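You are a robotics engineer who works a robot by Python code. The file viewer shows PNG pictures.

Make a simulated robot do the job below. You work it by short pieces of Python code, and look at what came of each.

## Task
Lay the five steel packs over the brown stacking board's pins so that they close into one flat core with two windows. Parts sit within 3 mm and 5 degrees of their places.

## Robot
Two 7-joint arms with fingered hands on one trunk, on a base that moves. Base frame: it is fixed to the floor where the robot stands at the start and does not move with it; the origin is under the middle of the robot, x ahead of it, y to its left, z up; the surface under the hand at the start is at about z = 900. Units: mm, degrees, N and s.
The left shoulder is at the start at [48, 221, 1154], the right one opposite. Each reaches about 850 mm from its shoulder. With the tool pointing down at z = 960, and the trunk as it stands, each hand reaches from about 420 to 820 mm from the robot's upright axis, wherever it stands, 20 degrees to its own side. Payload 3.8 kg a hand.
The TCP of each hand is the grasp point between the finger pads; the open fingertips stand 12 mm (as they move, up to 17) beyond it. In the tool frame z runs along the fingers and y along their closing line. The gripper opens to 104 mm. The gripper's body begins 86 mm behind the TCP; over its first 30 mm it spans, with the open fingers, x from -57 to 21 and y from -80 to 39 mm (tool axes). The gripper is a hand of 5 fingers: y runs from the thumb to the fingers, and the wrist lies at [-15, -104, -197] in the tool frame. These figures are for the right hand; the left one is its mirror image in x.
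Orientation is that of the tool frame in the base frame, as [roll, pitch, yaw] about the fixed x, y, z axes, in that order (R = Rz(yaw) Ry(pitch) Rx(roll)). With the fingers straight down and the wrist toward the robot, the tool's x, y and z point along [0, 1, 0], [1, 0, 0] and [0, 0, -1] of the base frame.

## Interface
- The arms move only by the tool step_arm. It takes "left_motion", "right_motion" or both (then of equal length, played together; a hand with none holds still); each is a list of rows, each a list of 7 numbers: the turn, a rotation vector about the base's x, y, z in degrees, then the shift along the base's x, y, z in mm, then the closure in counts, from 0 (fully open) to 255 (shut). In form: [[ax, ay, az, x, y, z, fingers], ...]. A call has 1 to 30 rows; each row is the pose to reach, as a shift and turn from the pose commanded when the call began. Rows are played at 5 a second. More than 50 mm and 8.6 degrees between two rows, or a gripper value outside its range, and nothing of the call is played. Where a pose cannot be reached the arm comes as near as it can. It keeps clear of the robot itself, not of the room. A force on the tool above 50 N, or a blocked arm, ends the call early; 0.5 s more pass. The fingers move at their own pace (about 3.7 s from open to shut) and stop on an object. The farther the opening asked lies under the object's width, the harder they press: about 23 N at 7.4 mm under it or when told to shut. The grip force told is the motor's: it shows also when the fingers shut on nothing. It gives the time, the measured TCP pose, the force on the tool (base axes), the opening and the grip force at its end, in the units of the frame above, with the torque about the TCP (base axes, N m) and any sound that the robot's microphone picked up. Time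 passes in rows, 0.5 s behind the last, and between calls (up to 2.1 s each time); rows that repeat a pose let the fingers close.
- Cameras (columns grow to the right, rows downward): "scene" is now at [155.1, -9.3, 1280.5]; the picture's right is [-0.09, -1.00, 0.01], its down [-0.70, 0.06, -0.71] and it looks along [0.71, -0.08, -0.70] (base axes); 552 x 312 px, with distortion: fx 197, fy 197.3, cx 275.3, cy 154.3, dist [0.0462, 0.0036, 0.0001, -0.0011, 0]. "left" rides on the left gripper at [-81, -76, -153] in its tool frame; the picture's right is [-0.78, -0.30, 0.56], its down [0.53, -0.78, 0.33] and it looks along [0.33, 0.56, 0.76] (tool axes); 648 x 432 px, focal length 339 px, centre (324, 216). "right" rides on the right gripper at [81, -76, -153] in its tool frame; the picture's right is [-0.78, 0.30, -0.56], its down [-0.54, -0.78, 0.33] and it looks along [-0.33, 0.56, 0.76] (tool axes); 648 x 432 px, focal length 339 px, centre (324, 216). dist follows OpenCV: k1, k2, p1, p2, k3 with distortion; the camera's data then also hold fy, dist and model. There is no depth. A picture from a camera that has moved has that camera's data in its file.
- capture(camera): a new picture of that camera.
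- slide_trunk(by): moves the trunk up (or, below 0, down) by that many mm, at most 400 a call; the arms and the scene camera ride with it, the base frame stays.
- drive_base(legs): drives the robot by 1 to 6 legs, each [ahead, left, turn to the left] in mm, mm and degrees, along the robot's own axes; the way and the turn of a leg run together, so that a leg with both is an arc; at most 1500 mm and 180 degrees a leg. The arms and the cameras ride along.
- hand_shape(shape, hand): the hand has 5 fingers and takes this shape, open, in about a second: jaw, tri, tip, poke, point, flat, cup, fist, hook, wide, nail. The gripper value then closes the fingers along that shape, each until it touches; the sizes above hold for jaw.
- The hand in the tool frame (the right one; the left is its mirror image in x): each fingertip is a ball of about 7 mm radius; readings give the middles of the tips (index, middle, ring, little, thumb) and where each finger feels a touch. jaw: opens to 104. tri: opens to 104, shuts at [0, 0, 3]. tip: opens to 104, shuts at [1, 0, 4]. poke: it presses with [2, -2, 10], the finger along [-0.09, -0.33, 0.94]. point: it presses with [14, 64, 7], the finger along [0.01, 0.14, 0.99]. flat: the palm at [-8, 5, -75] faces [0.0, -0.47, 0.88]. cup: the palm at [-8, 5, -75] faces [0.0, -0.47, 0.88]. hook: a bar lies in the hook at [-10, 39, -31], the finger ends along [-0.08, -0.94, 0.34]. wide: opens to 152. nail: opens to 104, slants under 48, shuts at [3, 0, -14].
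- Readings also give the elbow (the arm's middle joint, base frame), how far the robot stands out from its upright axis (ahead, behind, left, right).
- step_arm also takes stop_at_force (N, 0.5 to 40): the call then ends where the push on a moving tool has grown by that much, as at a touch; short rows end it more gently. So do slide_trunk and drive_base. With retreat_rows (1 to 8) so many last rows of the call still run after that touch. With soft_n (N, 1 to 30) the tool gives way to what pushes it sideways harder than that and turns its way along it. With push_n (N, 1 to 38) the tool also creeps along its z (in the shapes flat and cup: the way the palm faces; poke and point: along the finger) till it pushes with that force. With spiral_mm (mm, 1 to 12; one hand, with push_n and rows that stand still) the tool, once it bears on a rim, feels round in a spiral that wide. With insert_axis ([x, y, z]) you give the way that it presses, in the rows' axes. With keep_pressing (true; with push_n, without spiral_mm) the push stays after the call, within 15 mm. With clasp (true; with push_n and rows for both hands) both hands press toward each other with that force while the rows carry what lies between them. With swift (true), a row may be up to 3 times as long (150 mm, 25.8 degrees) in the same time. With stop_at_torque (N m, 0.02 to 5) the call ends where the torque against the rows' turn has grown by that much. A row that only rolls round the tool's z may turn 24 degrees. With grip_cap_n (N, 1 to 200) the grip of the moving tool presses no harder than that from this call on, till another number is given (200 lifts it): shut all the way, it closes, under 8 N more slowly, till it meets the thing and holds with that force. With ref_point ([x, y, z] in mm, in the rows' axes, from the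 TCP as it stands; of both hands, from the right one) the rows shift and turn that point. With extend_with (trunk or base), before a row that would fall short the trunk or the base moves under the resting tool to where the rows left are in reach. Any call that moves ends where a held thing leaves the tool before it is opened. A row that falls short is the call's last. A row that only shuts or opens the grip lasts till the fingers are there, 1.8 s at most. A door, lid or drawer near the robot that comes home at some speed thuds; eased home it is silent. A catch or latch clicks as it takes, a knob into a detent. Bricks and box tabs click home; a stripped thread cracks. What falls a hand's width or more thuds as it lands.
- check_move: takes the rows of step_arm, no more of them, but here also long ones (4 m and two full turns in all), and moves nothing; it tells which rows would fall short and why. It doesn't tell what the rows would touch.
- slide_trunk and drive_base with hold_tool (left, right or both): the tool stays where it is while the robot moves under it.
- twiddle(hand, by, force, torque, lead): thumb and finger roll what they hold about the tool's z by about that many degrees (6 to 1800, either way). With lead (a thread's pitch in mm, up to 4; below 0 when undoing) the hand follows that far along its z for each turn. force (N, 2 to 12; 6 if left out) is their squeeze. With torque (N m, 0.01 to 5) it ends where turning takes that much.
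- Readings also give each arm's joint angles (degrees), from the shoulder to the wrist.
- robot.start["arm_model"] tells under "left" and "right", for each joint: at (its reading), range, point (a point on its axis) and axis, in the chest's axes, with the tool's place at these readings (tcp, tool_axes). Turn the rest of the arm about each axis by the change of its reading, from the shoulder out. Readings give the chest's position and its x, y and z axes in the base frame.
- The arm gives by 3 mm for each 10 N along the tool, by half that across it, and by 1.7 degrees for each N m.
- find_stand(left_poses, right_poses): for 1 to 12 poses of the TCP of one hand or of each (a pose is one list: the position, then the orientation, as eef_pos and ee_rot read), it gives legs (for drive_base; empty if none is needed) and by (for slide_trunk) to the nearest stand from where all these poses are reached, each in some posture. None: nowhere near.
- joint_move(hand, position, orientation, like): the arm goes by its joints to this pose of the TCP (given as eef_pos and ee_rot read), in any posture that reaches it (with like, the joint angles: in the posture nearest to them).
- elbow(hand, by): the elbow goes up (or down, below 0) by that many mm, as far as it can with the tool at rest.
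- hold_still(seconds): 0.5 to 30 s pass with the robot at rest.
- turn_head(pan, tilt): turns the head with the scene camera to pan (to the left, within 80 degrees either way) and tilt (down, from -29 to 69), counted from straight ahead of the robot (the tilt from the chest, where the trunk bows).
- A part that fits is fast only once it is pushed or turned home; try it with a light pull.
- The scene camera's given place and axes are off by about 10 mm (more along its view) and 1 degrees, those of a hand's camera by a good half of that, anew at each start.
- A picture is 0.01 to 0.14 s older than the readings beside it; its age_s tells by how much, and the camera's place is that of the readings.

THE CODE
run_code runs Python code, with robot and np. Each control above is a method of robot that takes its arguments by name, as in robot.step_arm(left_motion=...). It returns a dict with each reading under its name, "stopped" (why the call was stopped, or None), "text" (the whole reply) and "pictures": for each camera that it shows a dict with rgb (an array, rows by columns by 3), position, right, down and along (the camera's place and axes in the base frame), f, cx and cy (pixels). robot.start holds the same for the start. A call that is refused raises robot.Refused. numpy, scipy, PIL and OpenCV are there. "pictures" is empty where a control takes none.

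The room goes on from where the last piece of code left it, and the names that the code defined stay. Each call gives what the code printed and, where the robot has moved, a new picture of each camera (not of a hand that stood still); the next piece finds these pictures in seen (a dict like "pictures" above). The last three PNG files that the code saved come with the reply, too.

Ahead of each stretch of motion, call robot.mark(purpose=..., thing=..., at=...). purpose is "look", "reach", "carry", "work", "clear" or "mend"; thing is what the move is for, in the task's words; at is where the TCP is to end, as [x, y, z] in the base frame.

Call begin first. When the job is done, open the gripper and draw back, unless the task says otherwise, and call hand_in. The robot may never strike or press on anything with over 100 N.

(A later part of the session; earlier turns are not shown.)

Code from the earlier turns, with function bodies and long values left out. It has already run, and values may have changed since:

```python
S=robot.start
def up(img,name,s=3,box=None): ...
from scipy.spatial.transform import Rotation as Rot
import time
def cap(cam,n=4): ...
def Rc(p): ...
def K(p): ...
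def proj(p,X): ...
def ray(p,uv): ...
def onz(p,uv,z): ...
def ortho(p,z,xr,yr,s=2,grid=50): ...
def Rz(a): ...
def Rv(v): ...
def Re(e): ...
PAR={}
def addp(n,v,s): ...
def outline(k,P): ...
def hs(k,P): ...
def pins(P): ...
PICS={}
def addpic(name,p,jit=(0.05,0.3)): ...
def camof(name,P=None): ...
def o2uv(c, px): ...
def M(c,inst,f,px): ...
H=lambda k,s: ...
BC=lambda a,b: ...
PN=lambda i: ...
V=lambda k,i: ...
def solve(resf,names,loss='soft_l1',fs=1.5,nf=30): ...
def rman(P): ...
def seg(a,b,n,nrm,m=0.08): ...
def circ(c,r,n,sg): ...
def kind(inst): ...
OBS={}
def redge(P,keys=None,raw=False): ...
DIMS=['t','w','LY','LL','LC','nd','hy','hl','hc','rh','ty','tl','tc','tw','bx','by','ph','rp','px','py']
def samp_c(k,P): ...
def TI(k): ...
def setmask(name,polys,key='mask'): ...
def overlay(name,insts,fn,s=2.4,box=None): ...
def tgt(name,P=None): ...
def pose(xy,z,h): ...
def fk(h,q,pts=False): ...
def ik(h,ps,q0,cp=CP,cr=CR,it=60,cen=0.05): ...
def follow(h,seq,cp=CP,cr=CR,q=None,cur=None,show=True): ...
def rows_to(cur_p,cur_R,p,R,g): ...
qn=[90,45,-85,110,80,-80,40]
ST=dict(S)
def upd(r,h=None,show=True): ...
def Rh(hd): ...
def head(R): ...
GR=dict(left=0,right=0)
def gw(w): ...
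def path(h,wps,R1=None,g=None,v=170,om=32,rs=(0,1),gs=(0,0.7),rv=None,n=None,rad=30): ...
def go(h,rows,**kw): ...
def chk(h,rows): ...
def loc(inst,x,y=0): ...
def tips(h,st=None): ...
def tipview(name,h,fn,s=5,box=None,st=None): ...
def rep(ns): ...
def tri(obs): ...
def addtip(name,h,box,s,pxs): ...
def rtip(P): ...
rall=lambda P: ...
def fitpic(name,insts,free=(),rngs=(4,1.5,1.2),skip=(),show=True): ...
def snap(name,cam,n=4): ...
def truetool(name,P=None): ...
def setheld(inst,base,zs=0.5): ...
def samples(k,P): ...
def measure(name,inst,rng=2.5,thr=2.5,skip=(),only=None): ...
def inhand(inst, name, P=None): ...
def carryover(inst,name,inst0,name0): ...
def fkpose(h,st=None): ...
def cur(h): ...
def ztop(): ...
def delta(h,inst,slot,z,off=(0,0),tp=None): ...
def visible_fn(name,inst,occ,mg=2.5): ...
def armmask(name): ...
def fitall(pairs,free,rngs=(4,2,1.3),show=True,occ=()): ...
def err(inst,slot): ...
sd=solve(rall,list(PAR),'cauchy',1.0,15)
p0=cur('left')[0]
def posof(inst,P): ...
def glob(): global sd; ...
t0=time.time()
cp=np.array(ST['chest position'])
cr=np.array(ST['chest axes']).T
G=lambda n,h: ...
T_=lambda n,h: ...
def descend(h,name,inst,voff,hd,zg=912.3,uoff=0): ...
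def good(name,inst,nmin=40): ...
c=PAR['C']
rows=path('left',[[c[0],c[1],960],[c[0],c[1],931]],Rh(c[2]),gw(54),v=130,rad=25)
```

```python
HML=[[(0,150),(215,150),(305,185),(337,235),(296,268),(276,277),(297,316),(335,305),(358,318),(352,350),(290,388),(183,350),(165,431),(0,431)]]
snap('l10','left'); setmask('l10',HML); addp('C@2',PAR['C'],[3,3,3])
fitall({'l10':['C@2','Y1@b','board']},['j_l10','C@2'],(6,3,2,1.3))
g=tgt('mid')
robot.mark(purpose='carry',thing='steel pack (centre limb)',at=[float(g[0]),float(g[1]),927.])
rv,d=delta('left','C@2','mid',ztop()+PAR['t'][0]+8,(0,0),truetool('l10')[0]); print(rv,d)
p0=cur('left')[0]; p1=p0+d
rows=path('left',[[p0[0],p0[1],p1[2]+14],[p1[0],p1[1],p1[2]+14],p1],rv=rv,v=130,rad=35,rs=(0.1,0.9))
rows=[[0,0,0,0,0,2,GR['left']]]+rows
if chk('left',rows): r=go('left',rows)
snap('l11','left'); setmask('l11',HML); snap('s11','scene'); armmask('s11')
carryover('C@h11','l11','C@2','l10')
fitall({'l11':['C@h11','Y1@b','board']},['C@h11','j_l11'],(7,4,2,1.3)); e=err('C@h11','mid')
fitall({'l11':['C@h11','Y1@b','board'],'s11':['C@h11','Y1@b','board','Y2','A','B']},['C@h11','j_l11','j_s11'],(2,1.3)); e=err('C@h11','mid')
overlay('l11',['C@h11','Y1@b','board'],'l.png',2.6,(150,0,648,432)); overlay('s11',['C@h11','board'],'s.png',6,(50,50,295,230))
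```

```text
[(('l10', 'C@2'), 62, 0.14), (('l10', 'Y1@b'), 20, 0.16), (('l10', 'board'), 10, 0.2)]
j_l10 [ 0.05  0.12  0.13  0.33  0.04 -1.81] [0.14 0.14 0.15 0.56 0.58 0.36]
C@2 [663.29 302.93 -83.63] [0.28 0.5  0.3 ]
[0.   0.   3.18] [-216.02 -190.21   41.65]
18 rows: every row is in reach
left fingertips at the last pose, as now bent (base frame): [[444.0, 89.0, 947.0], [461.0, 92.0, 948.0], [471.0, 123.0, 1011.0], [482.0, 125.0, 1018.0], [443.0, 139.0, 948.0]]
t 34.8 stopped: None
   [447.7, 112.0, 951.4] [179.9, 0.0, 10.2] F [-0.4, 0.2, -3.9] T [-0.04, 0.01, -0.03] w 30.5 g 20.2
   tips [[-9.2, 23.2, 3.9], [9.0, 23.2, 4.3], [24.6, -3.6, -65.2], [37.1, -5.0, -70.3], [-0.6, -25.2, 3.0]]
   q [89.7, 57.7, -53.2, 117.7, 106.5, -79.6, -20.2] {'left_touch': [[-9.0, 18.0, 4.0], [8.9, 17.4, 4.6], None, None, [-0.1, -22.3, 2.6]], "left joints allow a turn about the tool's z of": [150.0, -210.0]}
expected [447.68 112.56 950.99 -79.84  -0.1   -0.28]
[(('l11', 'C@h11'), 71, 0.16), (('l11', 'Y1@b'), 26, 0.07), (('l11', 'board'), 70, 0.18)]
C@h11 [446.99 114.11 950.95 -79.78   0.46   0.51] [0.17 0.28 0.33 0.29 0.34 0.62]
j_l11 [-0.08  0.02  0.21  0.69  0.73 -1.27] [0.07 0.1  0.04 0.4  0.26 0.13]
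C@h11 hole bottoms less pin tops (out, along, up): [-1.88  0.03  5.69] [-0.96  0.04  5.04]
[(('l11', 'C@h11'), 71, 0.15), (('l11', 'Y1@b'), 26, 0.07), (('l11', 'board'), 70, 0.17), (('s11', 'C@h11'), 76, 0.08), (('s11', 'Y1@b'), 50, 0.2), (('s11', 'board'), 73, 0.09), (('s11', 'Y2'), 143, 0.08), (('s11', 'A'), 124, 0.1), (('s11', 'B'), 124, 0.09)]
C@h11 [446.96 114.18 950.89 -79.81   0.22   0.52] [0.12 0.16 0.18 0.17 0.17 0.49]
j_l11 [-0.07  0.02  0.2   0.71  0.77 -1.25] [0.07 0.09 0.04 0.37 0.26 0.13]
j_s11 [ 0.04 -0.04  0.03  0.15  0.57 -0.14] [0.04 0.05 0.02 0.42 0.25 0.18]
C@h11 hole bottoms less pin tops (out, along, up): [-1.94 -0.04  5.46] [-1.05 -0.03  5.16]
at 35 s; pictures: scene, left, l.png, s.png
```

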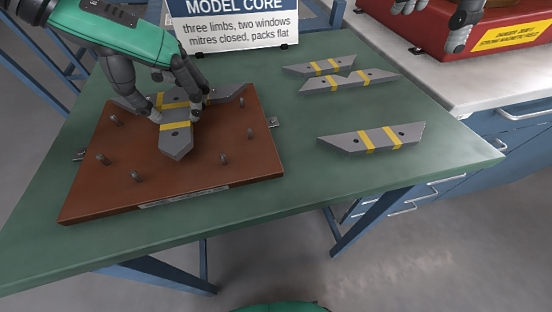

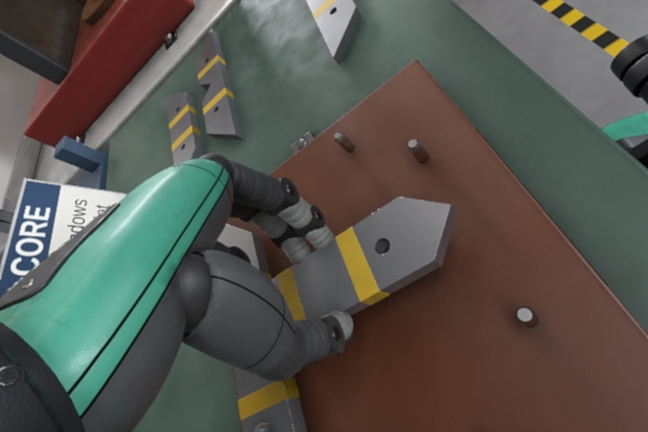

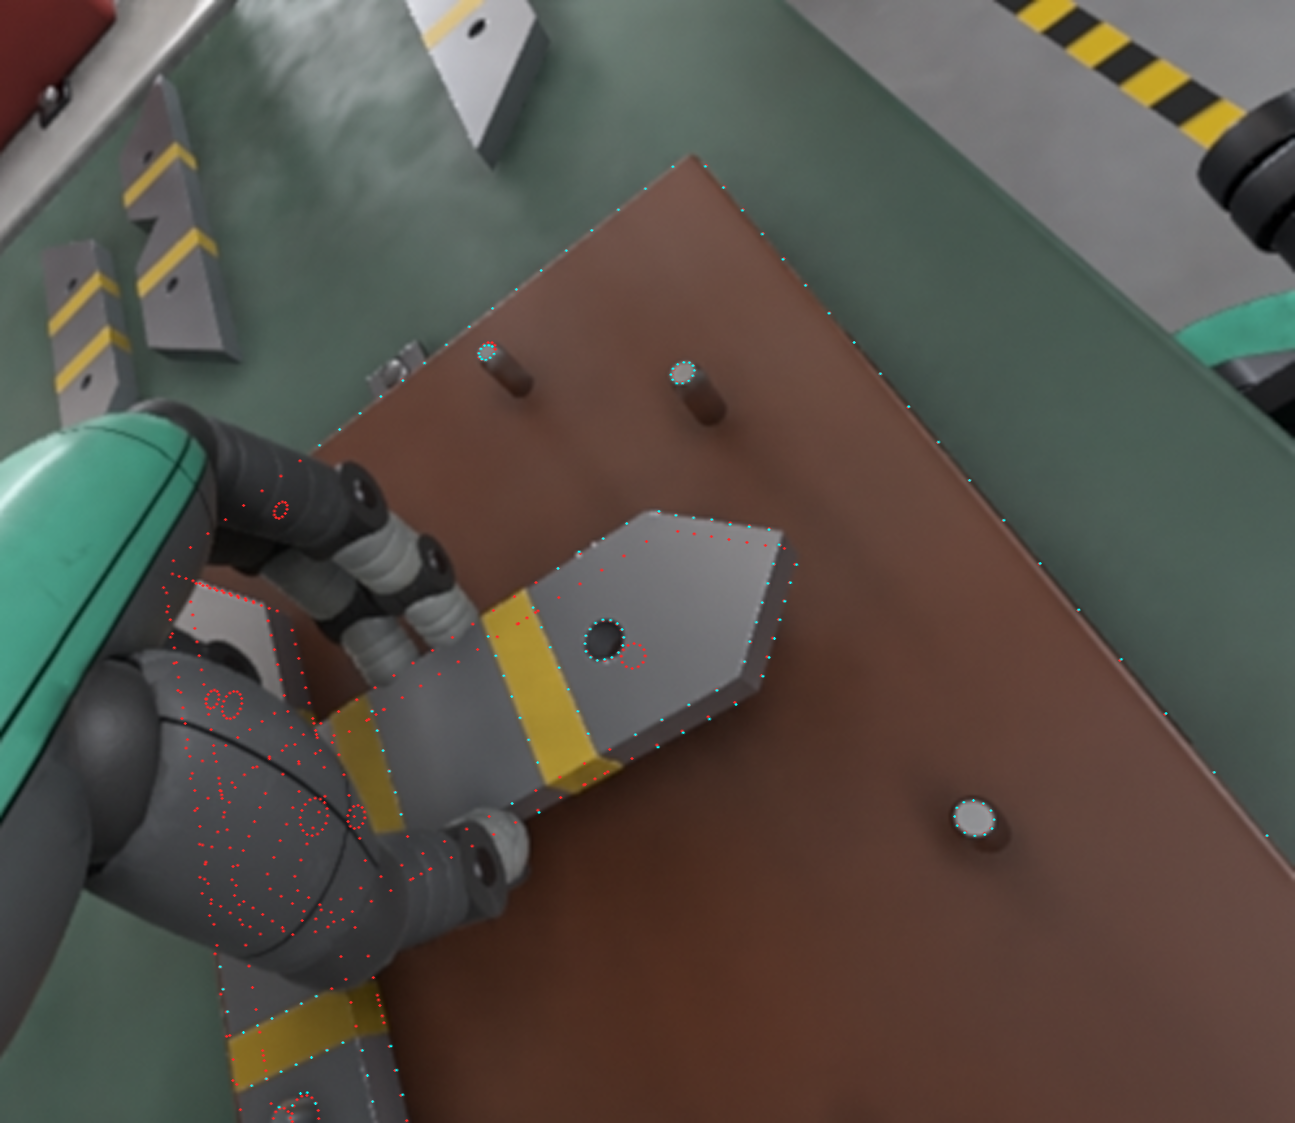

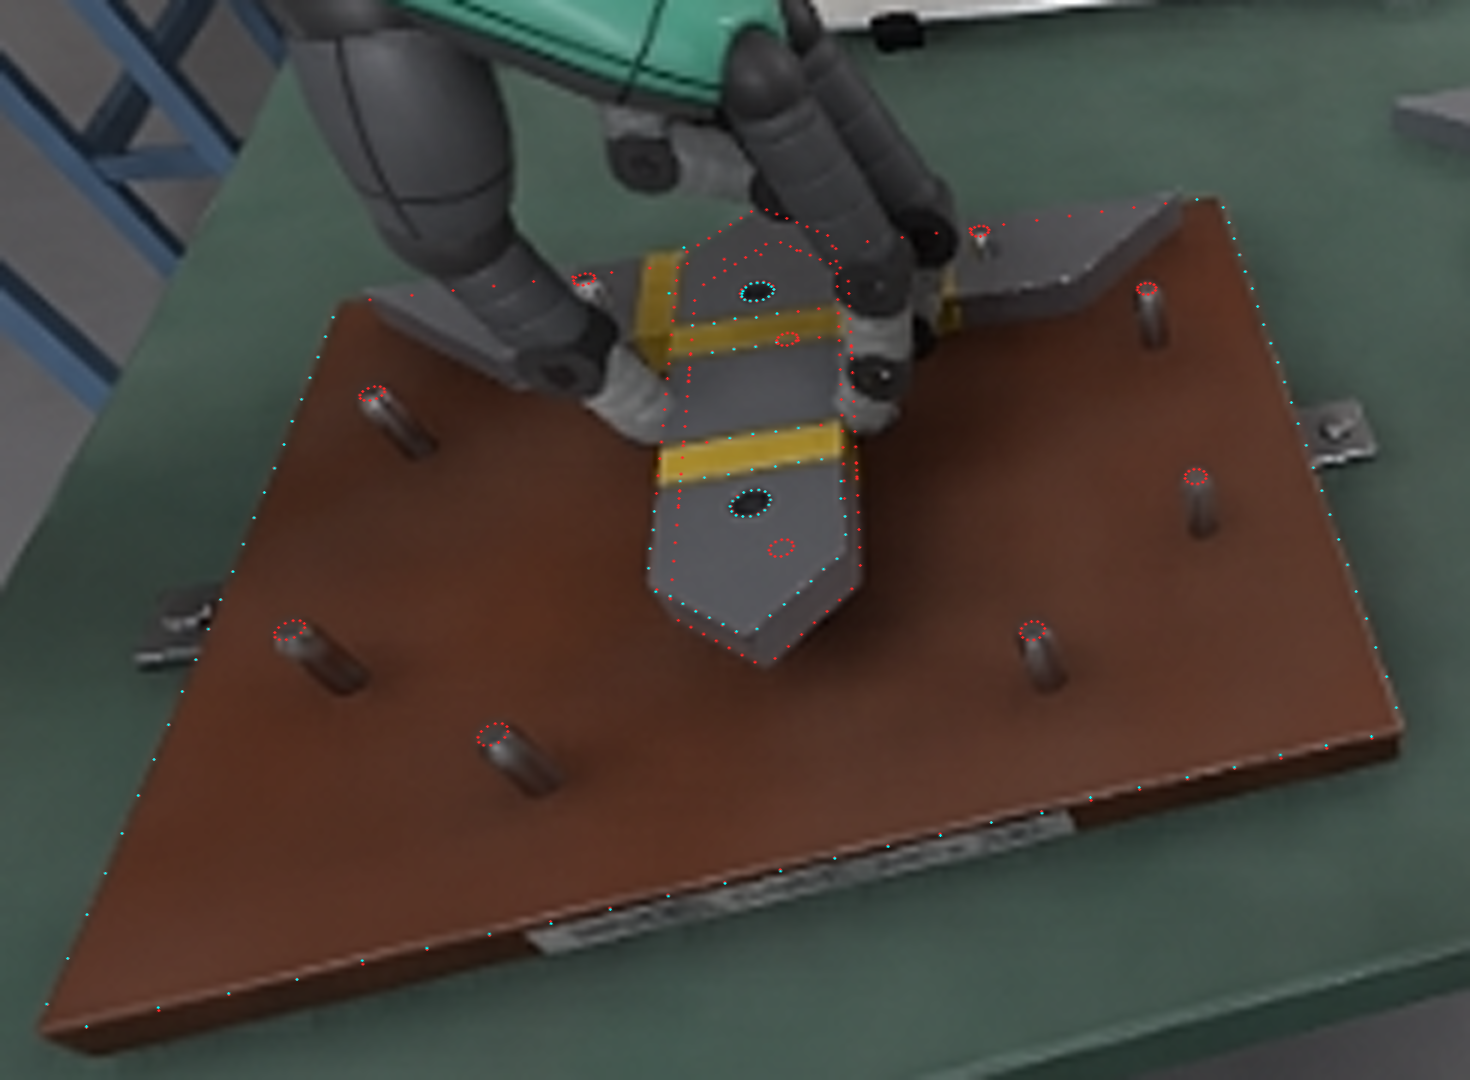

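```python
CNT=[11]
def look_held(h,pk,slot,mask,others,scene_others,rngs=(4,2,1.3),scene=True):
    n0=CNT[0]; CNT[0]+=1; n=CNT[0]; nm=h[0]+str(n); inst='%s@h%d'%(pk,n)
    snap(nm,h); setmask(nm,mask); carryover(inst,nm,*LAST); 
    fitall({nm:[inst]+others},[inst,'j_'+nm],rngs,show=not scene); e=err(inst,slot)
    if scene:
        sn='s%d'%n; snap(sn,'scene'); armmask(sn)
        fitall({nm:[inst]+others,sn:[inst]+scene_others},[inst,'j_'+nm,'j_'+sn],(2,1.3)); e=err(inst,slot)
    LAST[:]=[inst,nm]; return e
LAST=['C@h11','l11']
def trim(h,slot,gap,off):
    rv,d=delta(h,LAST[0],slot,ztop()+PAR['t'][0]+gap,off,truetool(LAST[1])[0]); rv[:2]*=0.6; print('trim',rv,d)
    return go(h,[[*(rv*a),d[0]*a,d[1]*a,d[2]*b,GR[h]] for a,b in[(.6,.35),(1,.75),(1,1)]])
def lower(h,slot,off,gain=0.8):
    rv,d=delta(h,LAST[0],slot,PAR['zt'][0]+PAR['bz'][0]+PAR['t'][0],off,truetool(LAST[1])[0]); rv[:2]=0; rv*=gain; print('lower',rv,d); D=-d[2]
    zs=[z for z in(0.7,2.7,5.2,8.7,12.5) if z<D-4]+[D-4.2,D-1.7,D,D+1.3,D+2.3]
    return go(h,[[*rv,d[0]*gain,d[1]*gain,-z,GR[h]] for z in zs if z>0],stop_at_force=4)
r=trim('left','mid',1.8,(0,-0.1))
e=look_held('left','C','mid',HML,['Y1@b','board'],['Y1@b','board','Y2','A','B'])
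if np.abs(e[:,:2]).max()<1.2:
    r=lower('left','mid',(0,-0.1))
    e=look_held('left','C','mid',HML,['Y1@b','board'],['Y1@b','board','Y2','A','B'])
up(PICS['s%d'%CNT[0]]['rgb'],'s.png',6,(50,50,295,230))
```

```text
trim [-0.33  0.07 -0.63] [ 0.2  -1.38 -3.51]
t 35.8 stopped: None
   [448.1, 110.2, 947.1] [179.8, 0.1, 9.7] F [-0.3, 0.4, -6.2] T [0.0, 0.01, -0.04] w 30.5 g 19.7
   tips [[-9.2, 23.2, 3.9], [9.0, 23.2, 4.3], [24.6, -3.6, -65.2], [37.1, -5.0, -70.3], [-0.6, -25.2, 3.0]]
   q [89.3, 57.5, -53.4, 117.6, 106.4, -79.4, -20.7] {'left_touch': [[-8.4, 17.9, 3.9], [9.0, 17.6, 4.2], None, None, [-0.1, -22.0, 2.9]], "left joints allow a turn about the tool's z of": [150.0, -210.0]}
expected [448.07 112.18 946.86 -80.25   0.13   0.3 ]
C@h12 hole bottoms less pin tops (out, along, up): [-0.    0.4   2.44] [0.23 0.4  1.65]
[(('l12', 'C@h12'), 71, 0.15), (('l12', 'Y1@b'), 24, 0.1), (('l12', 'board'), 70, 0.17), (('s12', 'C@h12'), 78, 0.12), (('s12', 'Y1@b'), 45, 0.2), (('s12', 'board'), 73, 0.08), (('s12', 'Y2'), 144, 0.08), (('s12', 'A'), 124, 0.08), (('s12', 'B'), 124, 0.09)]
C@h12 [447.56 112.7  947.64 -80.44   0.25   0.15] [0.12 0.16 0.18 0.17 0.17 0.48]
j_l12 [-0.08  0.04  0.13  0.04 -0.24 -1.28] [0.07 0.09 0.04 0.37 0.26 0.12]
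j_s12 [ 0.04 -0.05  0.03  0.22  0.61 -0.14] [0.04 0.05 0.02 0.42 0.25 0.19]
C@h12 hole bottoms less pin tops (out, along, up): [0.14 0.32 2.23] [0.14 0.32 1.88]
lower [0. 0. 0.] [ -0.4    0.1  -20.68]
t 38.5 stopped: stopped in row 10 (left hand): the force on the tool changed by as much as was asked; the commanded pose now lies on the row's line, as far along as the tool got
   [448.7, 111.3, 927.5] [179.7, 0.1, 9.7] F [-0.5, -0.1, -3.9] T [-0.01, 0.01, 0.01] w 30.6 g 20.4
   tips [[-9.2, 23.2, 3.9], [9.0, 23.2, 4.3], [24.6, -3.6, -65.2], [37.1, -5.0, -70.3], [-0.6, -25.2, 3.0]]
   q [86.5, 58.6, -54.0, 118.9, 104.7, -77.1, -21.9] {'left_touch': [[-9.0, 18.3, 3.1], [8.7, 18.0, 4.3], None, None, [-0.7, -21.9, 3.1]], "left joints allow a turn about the tool's z of": [160.0, -210.0], 'stopped in row 10 (left hand)': "the force on the tool changed by as much as was asked; the commanded pose now lies on the row's line, as far along as the tool got"}
expected [448.73 111.17 926.68 -80.47   0.19  -0.05]
C@h13 hole bottoms less pin tops (out, along, up): [ -0.3   0.2 -19. ] [  0.07   0.2  -19.01]
[(('l13', 'C@h13'), 67, 0.15), (('l13', 'Y1@b'), 21, 0.1), (('l13', 'board'), 81, 0.17), (('s13', 'C@h13'), 75, 0.11), (('s13', 'Y1@b'), 47, 0.2), (('s13', 'board'), 73, 0.08), (('s13', 'Y2'), 144, 0.08), (('s13', 'A'), 124, 0.08), (('s13', 'B'), 124, 0.09)]
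C@h13 [447.39 113.04 926.75 -80.1    0.1    0.26] [0.11 0.15 0.2  0.16 0.2  0.48]
j_l13 [-0.12  0.09  0.06  1.07  0.39 -1.26] [0.06 0.09 0.04 0.31 0.21 0.11]
j_s13 [ 0.04 -0.04  0.02  0.18  0.62 -0.17] [0.04 0.05 0.02 0.43 0.25 0.19]
C@h13 hole bottoms less pin tops (out, along, up): [ -0.49   0.18 -18.76] [ -0.01   0.18 -18.9 ]
at 39 s; pictures: scene, left, s.png
```

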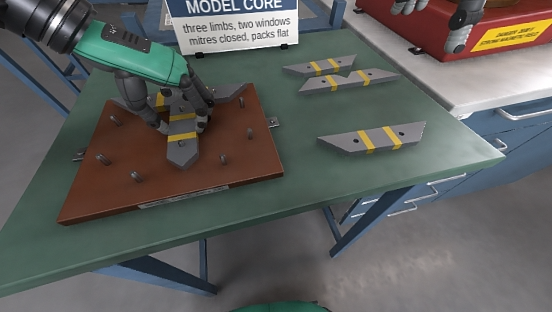

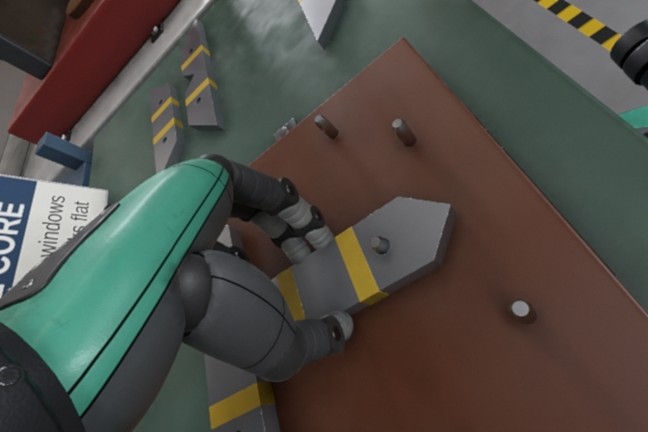

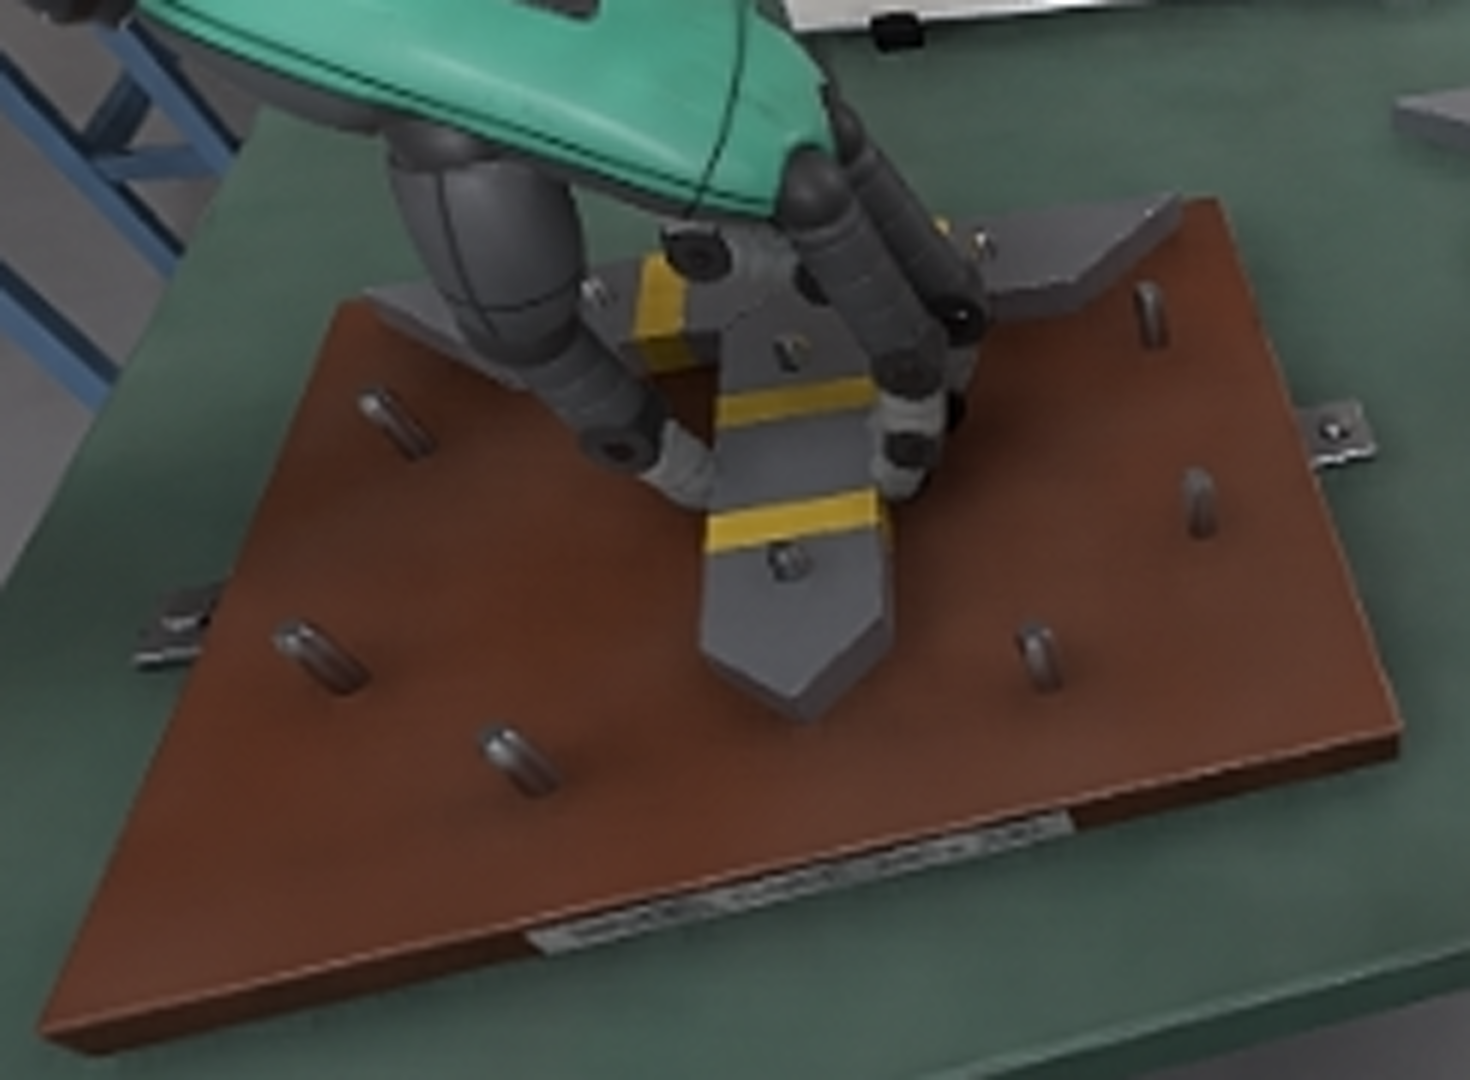

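```python
p0=cur('left')[0]
robot.mark(purpose='clear',thing='steel pack (centre limb)',at=[440.,390.,985.])
r=go('left',[[0,0,0,0,0,0,gw(52)]])
if ST['left_gripper_width']>47:
    rows=path('left',[[p0[0],p0[1],985],[440,390,985]],Rh(-60),rs=(0.2,1),rad=35,v=200)
    if chk('left',rows): r=go('left',rows)
def chest(by):
    a=np.radians(max(0,7.66-8.04*by/100)); x=9-38.8*min(by,95)/100
    return np.array([x,0,1159+by*1.02]),np.array([[np.cos(a),0,-np.sin(a)],[0,1,0],[np.sin(a),0,np.cos(a)]]).T
for by in(0,50,100):
    print(by); follow('right',[G('A',12.4),T_('left',99.5),G('B',186.4),('Bup',[411,-203,965,186.4]),T_('right',99.5),G('Y2',9.5),T_('near',9.5)],*chest(by),q=qn)
RP=[pose(PAR['A'],912,12.5),pose(tgt('left'),927,99.5),pose(PAR['B'],912,186.4),pose(PAR['B'],965,186.4),pose(tgt('right'),927,99.5),pose(PAR['Y2'],912,9.5),pose(tgt('near'),927,9.5),pose(tgt('near'),965,9.5)]
print(robot.find_stand(right_poses=RP)['text'])
for q in RP: print(np.round(q),robot.find_stand(right_poses=[q])['text'].replace('\n',' '))
```

```text
t 40.4 stopped: None
   [448.9, 111.4, 927.3] [179.7, 0.0, 9.1] F [-0.3, 0.4, 1.2] T [0.04, -0.03, 0.01] w 52.2 g 0.1
   tips [[-9.6, 33.2, 4.0], [8.1, 33.5, 3.9], [25.2, -6.9, -54.4], [36.6, -7.7, -61.8], [0.0, -33.7, 3.1]]
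   q [86.4, 58.3, -54.0, 118.5, 104.9, -77.4, -22.5] {'left_mean force': [-0.09, 0.11, 0.55], 'left_touch': [None, None, None, None, [-3.9, -37.9, 12.5]], 'right_mean force': [0.12, 0.12, -0.2], "left joints allow a turn about the tool's z of": [160.0, -210.0]}
12 rows: every row is in reach
left fingertips at the last pose, as now bent (base frame): [[449.0, 356.0, 980.0], [465.0, 365.0, 980.0], [458.0, 408.0, 1039.0], [468.0, 415.0, 1046.0], [423.0, 419.0, 981.0]]
t 43.2 stopped: None
   [439.6, 389.0, 983.5] [179.9, -0.1, 30.1] F [-1.1, -0.6, -0.6] T [0.0, -0.04, -0.02] w 51.6 g 0.0
   tips [[-9.6, 33.2, 4.0], [8.3, 32.6, 4.6], [25.2, -6.9, -54.4], [36.2, -7.8, -62.4], [0.0, -33.7, 3.1]]
   q [78.4, 94.5, -41.5, 102.7, 124.5, -84.8, -45.8] {"left joints allow a turn about the tool's z of": [50.0, -110.0]}
0
right A [ 85.  42. -79.  84.  61. -59.  33.] err 0.0 path 0.0 margin 56 [ 279. -396. 1107.]
right left [ 84.  -0. -78.  74.  92. -65. -31.] err 0.0 path 0.0 margin 23 [ 334. -190. 1092.]
right B [ 106.   43. -108.   93.  120. -105. -137.] err 0.0 path 0.0 margin 10 [ 281. -399. 1178.]
right Bup [ 114.   43. -110.   94.  126. -108. -136.] err 0.0 path 0.0 margin 7 [ 275. -399. 1210.]
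right right [ 88.  33. -82.  94. 107. -65. -45.] err 0.0 path 0.0 margin 50 [ 306. -355. 1113.]
right Y2 [ 85.  56. -82. 101.  59. -60.  42.] err 0.0 path 0.0 margin 43 [ 233. -446. 1117.]
right near [103.  11. -98. 120.  54. -88. 102.] err 0.0 path 0.0 margin 24 [ 340. -250. 1175.]
50
right A [ 77.  38. -81.  75.  60. -52.  31.] err 0.0 path 0.0 margin 61 [ 269. -377. 1141.]
right left [ 75.  -3. -79.  66.  90. -62. -38.] err 0.0 path 0.0 margin 20 [ 307. -179. 1121.]
right B [  94.   39. -106.   85.  115. -103. -141.] err 0.0 path 0.0 margin 12 [ 274. -383. 1199.]
right Bup [ 102.   40. -109.   88.  121. -106. -140.] err 0.0 path 0.0 margin 9 [ 270. -387. 1233.]
right right [ 78.  30. -82.  86. 104. -63. -51.] err 0.0 path 0.0 margin 52 [ 288. -341. 1138.]
right Y2 [ 74.  52. -80.  93.  55. -55.  40.] err 0.0 path 0.0 margin 51 [ 223. -432. 1143.]
right near [ 82.  13. -96. 115.  39. -90.  94.] err 0.0 path 0.0 margin 25 [ 314. -258. 1147.]
100
right A [ 70.  32. -82.  64.  59. -46.  27.] err 0.0 path 0.0 margin 55 [ 260. -351. 1173.]
right left [ 67.  -6. -80.  56.  90. -59. -47.] err 0.0 path 0.0 margin 17 [ 278. -160. 1154.]
right B [  82.   34. -104.   76.  109. -101. -146.] err 0.0 path 0.0 margin 14 [ 266. -363. 1219.]
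right Bup [  90.   36. -107.   80.  115. -104. -144.] err 0.0 path 0.0 margin 11 [ 264. -371. 1253.]
right right [ 68.  26. -81.  78. 102. -62. -58.] err 0.0 path 0.0 margin 49 [ 269. -322. 1163.]
right Y2 [ 64.  46. -78.  84.  51. -50.  38.] err 0.0 path 0.0 margin 60 [ 214. -412. 1168.]
right near [ 62.  14. -90. 109.  25. -89.  85.] err 0.0 path 0.0 margin 26 [ 268. -262. 1125.]
legs: []
by: 0.0
[ 647. -170.  912.  180.    0.  102.] legs: [] by: 0.0
[ 431.  211.  927.  180.    0. -170.] legs: [[0.0, 75.0, 0.0]] by: 0.0
[ 412. -203.  912.  180.    0.  -84.] legs: [] by: 0.0
[ 412. -203.  965.  180.    0.  -84.] legs: [] by: 0.0
[ 464.   14.  927.  180.    0. -170.] legs: [] by: 0.0
[ 588. -206.  912.  180.    0.  100.] legs: [] by: 0.0
[368. 100. 927. 180.   0. 100.] legs: [] by: 0.0
[368. 100. 965. 180.   0. 100.] legs: [] by: 0.0
at 43 s; pictures: scene, left
```

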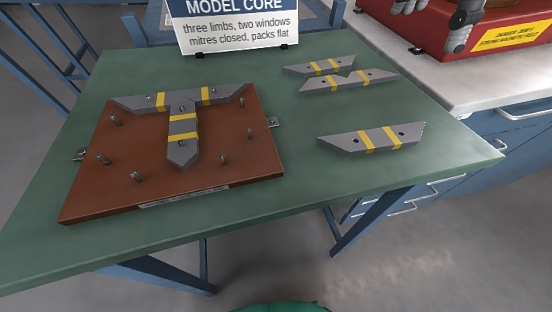

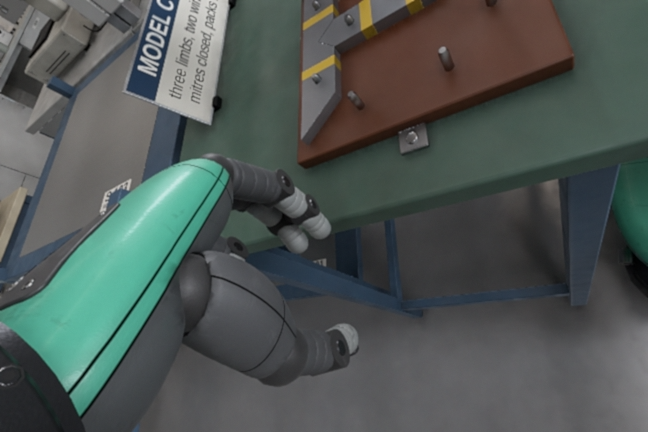

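```python
addp('C@b',tgt('mid'),[3,3,3]); snap('s14','scene'); armmask('s14'); snap('l14','left'); CNT[0]=14
addp('Y1@b2',PAR['Y1@b'],[1,1,1])
fitall({'s14':['Y1@b2','C@b','board','A','B','Y2'],'l14':['Y1@b2','C@b','board']},['j_s14','j_l14','Y1@b2','C@b']); err('Y1@b2','far'); err('C@b','mid')
cp,cr=chest(20)
q0=np.array(S['right_joint angles'])
for z,xy in[(1000,PAR['A'][:2]),(960,PAR['A'][:2])]:
  for seed in([90,45,-85,110,80,-80,40],[70,45,-55,100,70,-80,30]):
    q1,e,m,el=ik('right',pose(xy,z,12.5),seed,cp,cr); print(z,q1,e,el)
    for s in np.linspace(0,1,9):
        x,R,PT,AX=fk('right',q0+(q1-q0)*s,True); print('   ',(cr@x+cp).round(),(cr@R[:,2]).round(2),(cr@PT[3]+cp).round())
```

```text
[(('s14', 'Y1@b2'), 128, 0.12), (('s14', 'C@b'), 91, 0.13), (('s14', 'board'), 73, 0.09), (('s14', 'A'), 124, 0.08), (('s14', 'B'), 124, 0.1), (('s14', 'Y2'), 144, 0.09), (('l14', 'Y1@b2'), 117, 0.12), (('l14', 'C@b'), 46, 0.14), (('l14', 'board'), 73, 0.15)]
j_s14 [ 0.04 -0.02  0.02  0.06  0.6  -0.15] [0.04 0.05 0.02 0.41 0.25 0.19]
j_l14 [-0.    0.02 -0.04 -0.08  1.1  -0.59] [0.07 0.09 0.07 0.53 0.4  0.44]
Y1@b2 [526.28 126.06   9.61] [0.19 0.17 0.11]
C@b [447.2  113.04 -80.17] [0.17 0.19 0.19]
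Y1@b2 hole bottoms less pin tops (out, along, up): [  0.12  -0.06 -18.62] [  0.22  -0.06 -18.62]
C@b hole bottoms less pin tops (out, along, up): [ -0.42  -0.02 -18.62] [ -0.04  -0.02 -18.62]
1000 [ 90.7   41.26 -78.61  81.59  67.14 -64.42  30.1 ] 3.0346081564491985e-13 [ 278.98 -391.85 1159.  ]
    [ 462. -220. 1188.] [ 0.03 -0.   -1.  ] [  98. -443. 1359.]
    [ 480. -320. 1200.] [ 0.11  0.1  -0.99] [  64. -478. 1316.]
    [ 489. -395. 1179.] [ 0.16  0.21 -0.97] [  50. -501. 1263.]
    [ 503. -429. 1132.] [ 0.17  0.31 -0.94] [  58. -512. 1208.]
    [ 530. -420. 1078.] [ 0.13  0.38 -0.91] [  87. -511. 1160.]
    [ 564. -374. 1033.] [ 0.06  0.41 -0.91] [ 132. -496. 1128.]
    [ 597. -305. 1004.] [-0.01  0.36 -0.93] [ 185. -470. 1117.]
    [ 625. -231.  994.] [-0.04  0.22 -0.97] [ 236. -435. 1128.]
    [ 647. -170. 1000.] [ 0. -0. -1.] [ 279. -392. 1159.]
1000 [ 79.76  38.25 -62.15  81.59  58.39 -71.54  26.14] 3.4693117685644956e-13 [ 280.37 -381.33 1119.83]
    [ 462. -220. 1188.] [ 0.03 -0.   -1.  ] [  98. -443. 1359.]
    [ 481. -319. 1203.] [ 0.12  0.08 -0.99] [  67. -478. 1315.]
    [ 490. -396. 1184.] [ 0.16  0.17 -0.97] [  54. -502. 1261.]
    [ 503. -437. 1139.] [ 0.17  0.25 -0.95] [  61. -513. 1204.]
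    [ 527. -436. 1084.] [ 0.13  0.31 -0.94] [  88. -510. 1154.]
    [ 560. -396. 1036.] [ 0.07  0.34 -0.94] [ 131. -494. 1116.]
    [ 595. -329. 1004.] [ 0.01  0.3  -0.95] [ 182. -466. 1097.]
    [ 625. -249.  993.] [-0.03  0.19 -0.98] [ 234. -428. 1099.]
    [ 647. -170. 1000.] [ 0. -0. -1.] [ 280. -381. 1120.]
960 [ 86.54  41.34 -79.14  81.64  64.11 -60.8   31.16] 2.5421149729252077e-13 [ 276.93 -392.14 1141.56]
    [ 462. -220. 1188.] [ 0.03 -0.   -1.  ] [  98. -443. 1359.]
    [ 482. -321. 1197.] [ 0.11  0.1  -0.99] [  66. -478. 1316.]
    [ 492. -396. 1172.] [ 0.16  0.2  -0.97] [  52. -501. 1263.]
    [ 507. -432. 1121.] [ 0.17  0.3  -0.94] [  59. -512. 1207.]
    [ 532. -424. 1062.] [ 0.13  0.37 -0.92] [  86. -511. 1159.]
    [ 565. -378. 1011.] [ 0.06  0.39 -0.92] [ 129. -496. 1124.]
    [ 597. -308.  976.] [-0.    0.35 -0.94] [ 181. -470. 1110.]
    [ 625. -233.  959.] [-0.04  0.21 -0.98] [ 233. -435. 1116.]
    [ 647. -170.  960.] [ 0. -0. -1.] [ 277. -392. 1142.]
960 [ 74.97  38.17 -61.74  81.64  55.34 -68.13  26.43] 1.9065862296939058e-13 [ 275.13 -381.04 1100.16]
    [ 462. -220. 1188.] [ 0.03 -0.   -1.  ] [  98. -443. 1359.]
    [ 483. -319. 1200.] [ 0.12  0.08 -0.99] [  69. -478. 1314.]
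    [ 493. -397. 1177.] [ 0.16  0.16 -0.97] [  56. -502. 1260.]
    [ 506. -439. 1129.] [ 0.17  0.23 -0.96] [  62. -513. 1203.]
    [ 529. -440. 1069.] [ 0.13  0.3  -0.95] [  87. -510. 1151.]
    [ 561. -401. 1015.] [ 0.07  0.32 -0.94] [ 128. -494. 1112.]
    [ 595. -334.  977.] [ 0.01  0.29 -0.96] [ 177. -466. 1089.]
    [ 625. -252.  959.] [-0.03  0.18 -0.98] [ 229. -428. 1085.]
    [ 647. -170.  960.] [ 0. -0. -1.] [ 275. -381. 1100.]
at 43 s; pictures: none, as the robot has not moved
```

```python
a=PAR['A']
robot.mark(purpose='reach',thing='steel pack (left outer limb)',at=[float(a[0]),float(a[1]),912.])
r=upd(robot.slide_trunk(by=120),'right'); print(ST['chest position'],ST['chest axes'],ST['left_eef_pos'])
r=upd(robot.hand_shape(shape='tri',hand='right'),'right')
try:
    r=upd(robot.joint_move(hand='right',position=[float(a[0]-8),float(a[1]),1000.],orientation=[180,0,90+float(a[2])],like=[88,41,-75,82,66,-65,30]),'right')
except robot.Refused as ex: print('refused',ex)
```

```text
t 45.2 stopped: None
   [471.2, -221.4, 1173.1] [179.9, 0.0, 90.0] F [0.1, 0.5, 0.3] T [-0.02, 0.0, 0.0] w 103.7 g 0.0
   tips [[6.5, 58.4, 2.7], [-10.7, 59.1, 4.0], [-27.2, 59.6, -0.7], [-42.8, 57.0, -19.1], [0.5, -58.7, 2.0]]
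   q [-4.4, 130.1, 32.9, 116.6, 105.5, -60.0, 49.1] {}
[2.0, 0.4, 1180.7] [[0.9939, 0.0, -0.1103], [0.0, 1.0, -0.0001], [0.1103, 0.0001, 0.9939]] [440.1, 389.4, 1102.9]
t 46.1 stopped: None
   [469.8, -221.4, 1173.3] [-179.9, 0.2, 90.0] F [-0.1, 0.5, -0.5] T [0.05, 0.04, 0.0] w 102.4 g 0.1
   tips [[8.7, 57.9, 3.7], [-9.4, 59.1, 4.6], [-24.6, -6.8, -52.6], [-37.1, -8.5, -57.3], [-0.8, -59.6, 1.2]]
   q [-4.4, 130.1, 32.9, 116.5, 105.7, -60.2, 49.0] {}
t 49.7 stopped: None
   [640.7, -169.6, 999.7] [179.9, 0.0, 102.6] F [-0.3, 0.1, 0.7] T [0.0, 0.01, -0.02] w 102.4 g 0.1
   tips [[8.7, 57.9, 3.7], [-9.4, 59.1, 4.6], [-24.9, -7.3, -55.2], [-36.5, -8.3, -61.4], [-0.8, -59.6, 1.2]]
   q [85.7, 41.7, -71.9, 84.2, 63.1, -67.3, 30.0] {}
at 50 s; pictures: scene, right, left
```

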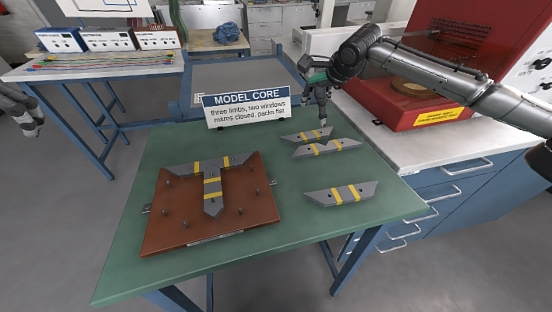

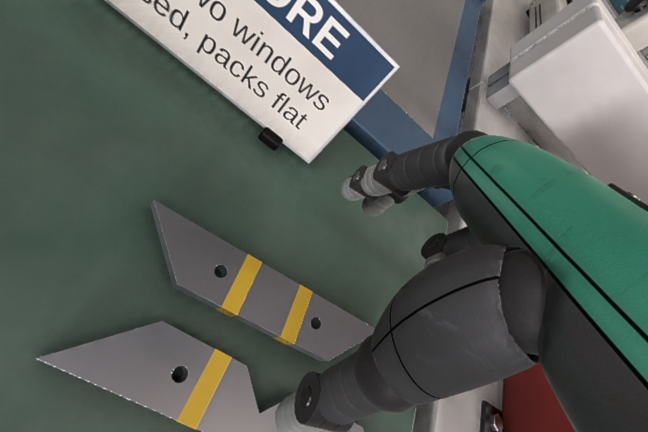

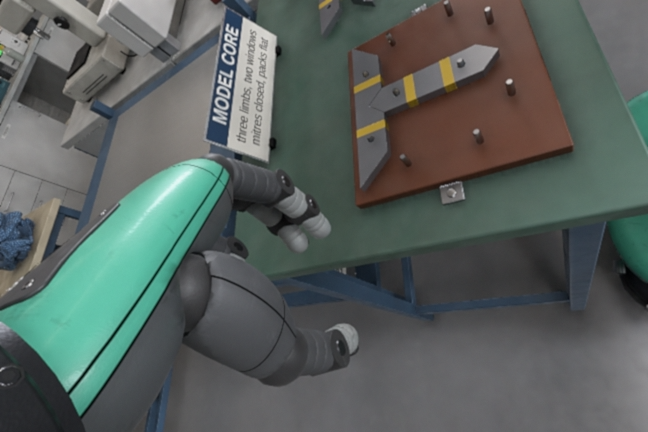

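```python
snap('r15','right'); snap('s15','scene'); armmask('s15'); snap('l15','left'); CNT[0]=15
setmask('r15',[[(270,431),(275,390),(300,368),(365,330),(400,270),(340,200),(340,160),(647,100),(647,431)]])
fitall({'r15':['A','Y2'],'s15':['Y1@b2','C@b','board','A','B','Y2'],'l15':['Y1@b2','C@b','board']},['j_r15','j_s15','j_l15'],(5,3,2,1.3))
p0,R0=cur('right'); h0=head(R0)
chain=[(PAR['A'],912,12.5),(PAR['A'],970,12.5),((540,20),970,56),(tgt('left'),970,99.5),(tgt('left'),925,99.5),(tgt('left'),975,99.5),((420,0),975,140),(PAR['B'],965,186.5),(PAR['B'],911,186.5),(PAR['B'],968,186.5),(tgt('right'),968,99.5),(tgt('right'),925,99.5),(tgt('right'),975,99.5),(PAR['Y2'],960,9.6),(PAR['Y2'],911,9.6),(PAR['Y2'],970,9.6),(tgt('near'),970,9.6),(tgt('near'),925,9.6)]
ok=chk('right',[[0.,0.,float(hd-h0),float(q[0]-p0[0]),float(q[1]-p0[1]),float(z-p0[2]),130.] for q,z,hd in chain])
if good('r15','A'):
    q=loc('A',1.5)
    rows=path('right',[[*q,965],[*q,931]],Rh(PAR['A'][2]),gw(48),n=9,gs=(0,0.6),rad=25)
    r=go('right',rows)
    snap('r16','right'); CNT[0]=16
    fitall({'r16':['A','Y2']},['j_r16'],(5,2,1.3)); overlay('r16',['A','Y2'],'r.png',2.2); tipview('r16','right','t.png',6)
    print(truetool('r16')[0],q)
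```

```text
[(('r15', 'A'), 130, 0.11), (('r15', 'Y2'), 69, 0.12), (('s15', 'Y1@b2'), 126, 0.14), (('s15', 'C@b'), 90, 0.17), (('s15', 'board'), 59, 0.09), (('s15', 'A'), 117, 0.08), (('s15', 'B'), 124, 0.09), (('s15', 'Y2'), 142, 0.09), (('l15', 'Y1@b2'), 149, 0.12), (('l15', 'C@b'), 113, 0.11), (('l15', 'board'), 147, 0.16)]
j_r15 [-0.   -0.    0.01  0.66  0.35 -0.16] [0.11 0.1  0.07 0.43 0.48 0.2 ]
j_s15 [-0.01 -0.01  0.    0.13 -0.19  0.11] [0.06 0.06 0.03 0.63 0.52 0.26]
j_l15 [-0.05 -0.07 -0.01 -1.16  0.84 -0.17] [0.06 0.07 0.04 0.53 0.45 0.36]
18 rows: every row is in reach
right fingertips at the last pose, as now bent (base frame): [[424.0, 117.0, 922.0], [427.0, 100.0, 921.0], [365.0, 73.0, 980.0], [366.0, 62.0, 987.0], [309.0, 89.0, 923.0]]
t 51.9 stopped: None
   [648.6, -169.5, 929.8] [179.9, 0.0, 102.6] F [0.7, 0.6, -0.1] T [0.02, -0.01, -0.02] w 46.6 g 0.0
   tips [[9.2, 31.1, 4.2], [-8.9, 31.2, 4.4], [-24.9, -7.3, -55.2], [-36.5, -8.3, -61.4], [0.2, -31.5, 2.9]]
   q [79.3, 40.1, -73.4, 80.8, 58.8, -60.2, 30.2] {"right joints allow a turn about the tool's z of": [100.0, -70.0]}
[(('r16', 'A'), 80, 0.14), (('r16', 'Y2'), 56, 0.25)]
j_r16 [ 0.03 -0.05 -0.01  0.49 -0.38  1.13] [0.11 0.12 0.07 0.35 0.33 0.15]
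(265, 181, 411, 388) [[337.21 226.81]
 [361.79 243.65]
 [315.23 348.16]]
[ 649.77 -169.66  929.27] [ 648.81 -169.21]
at 52 s; pictures: scene, right, r.png, t.png
```

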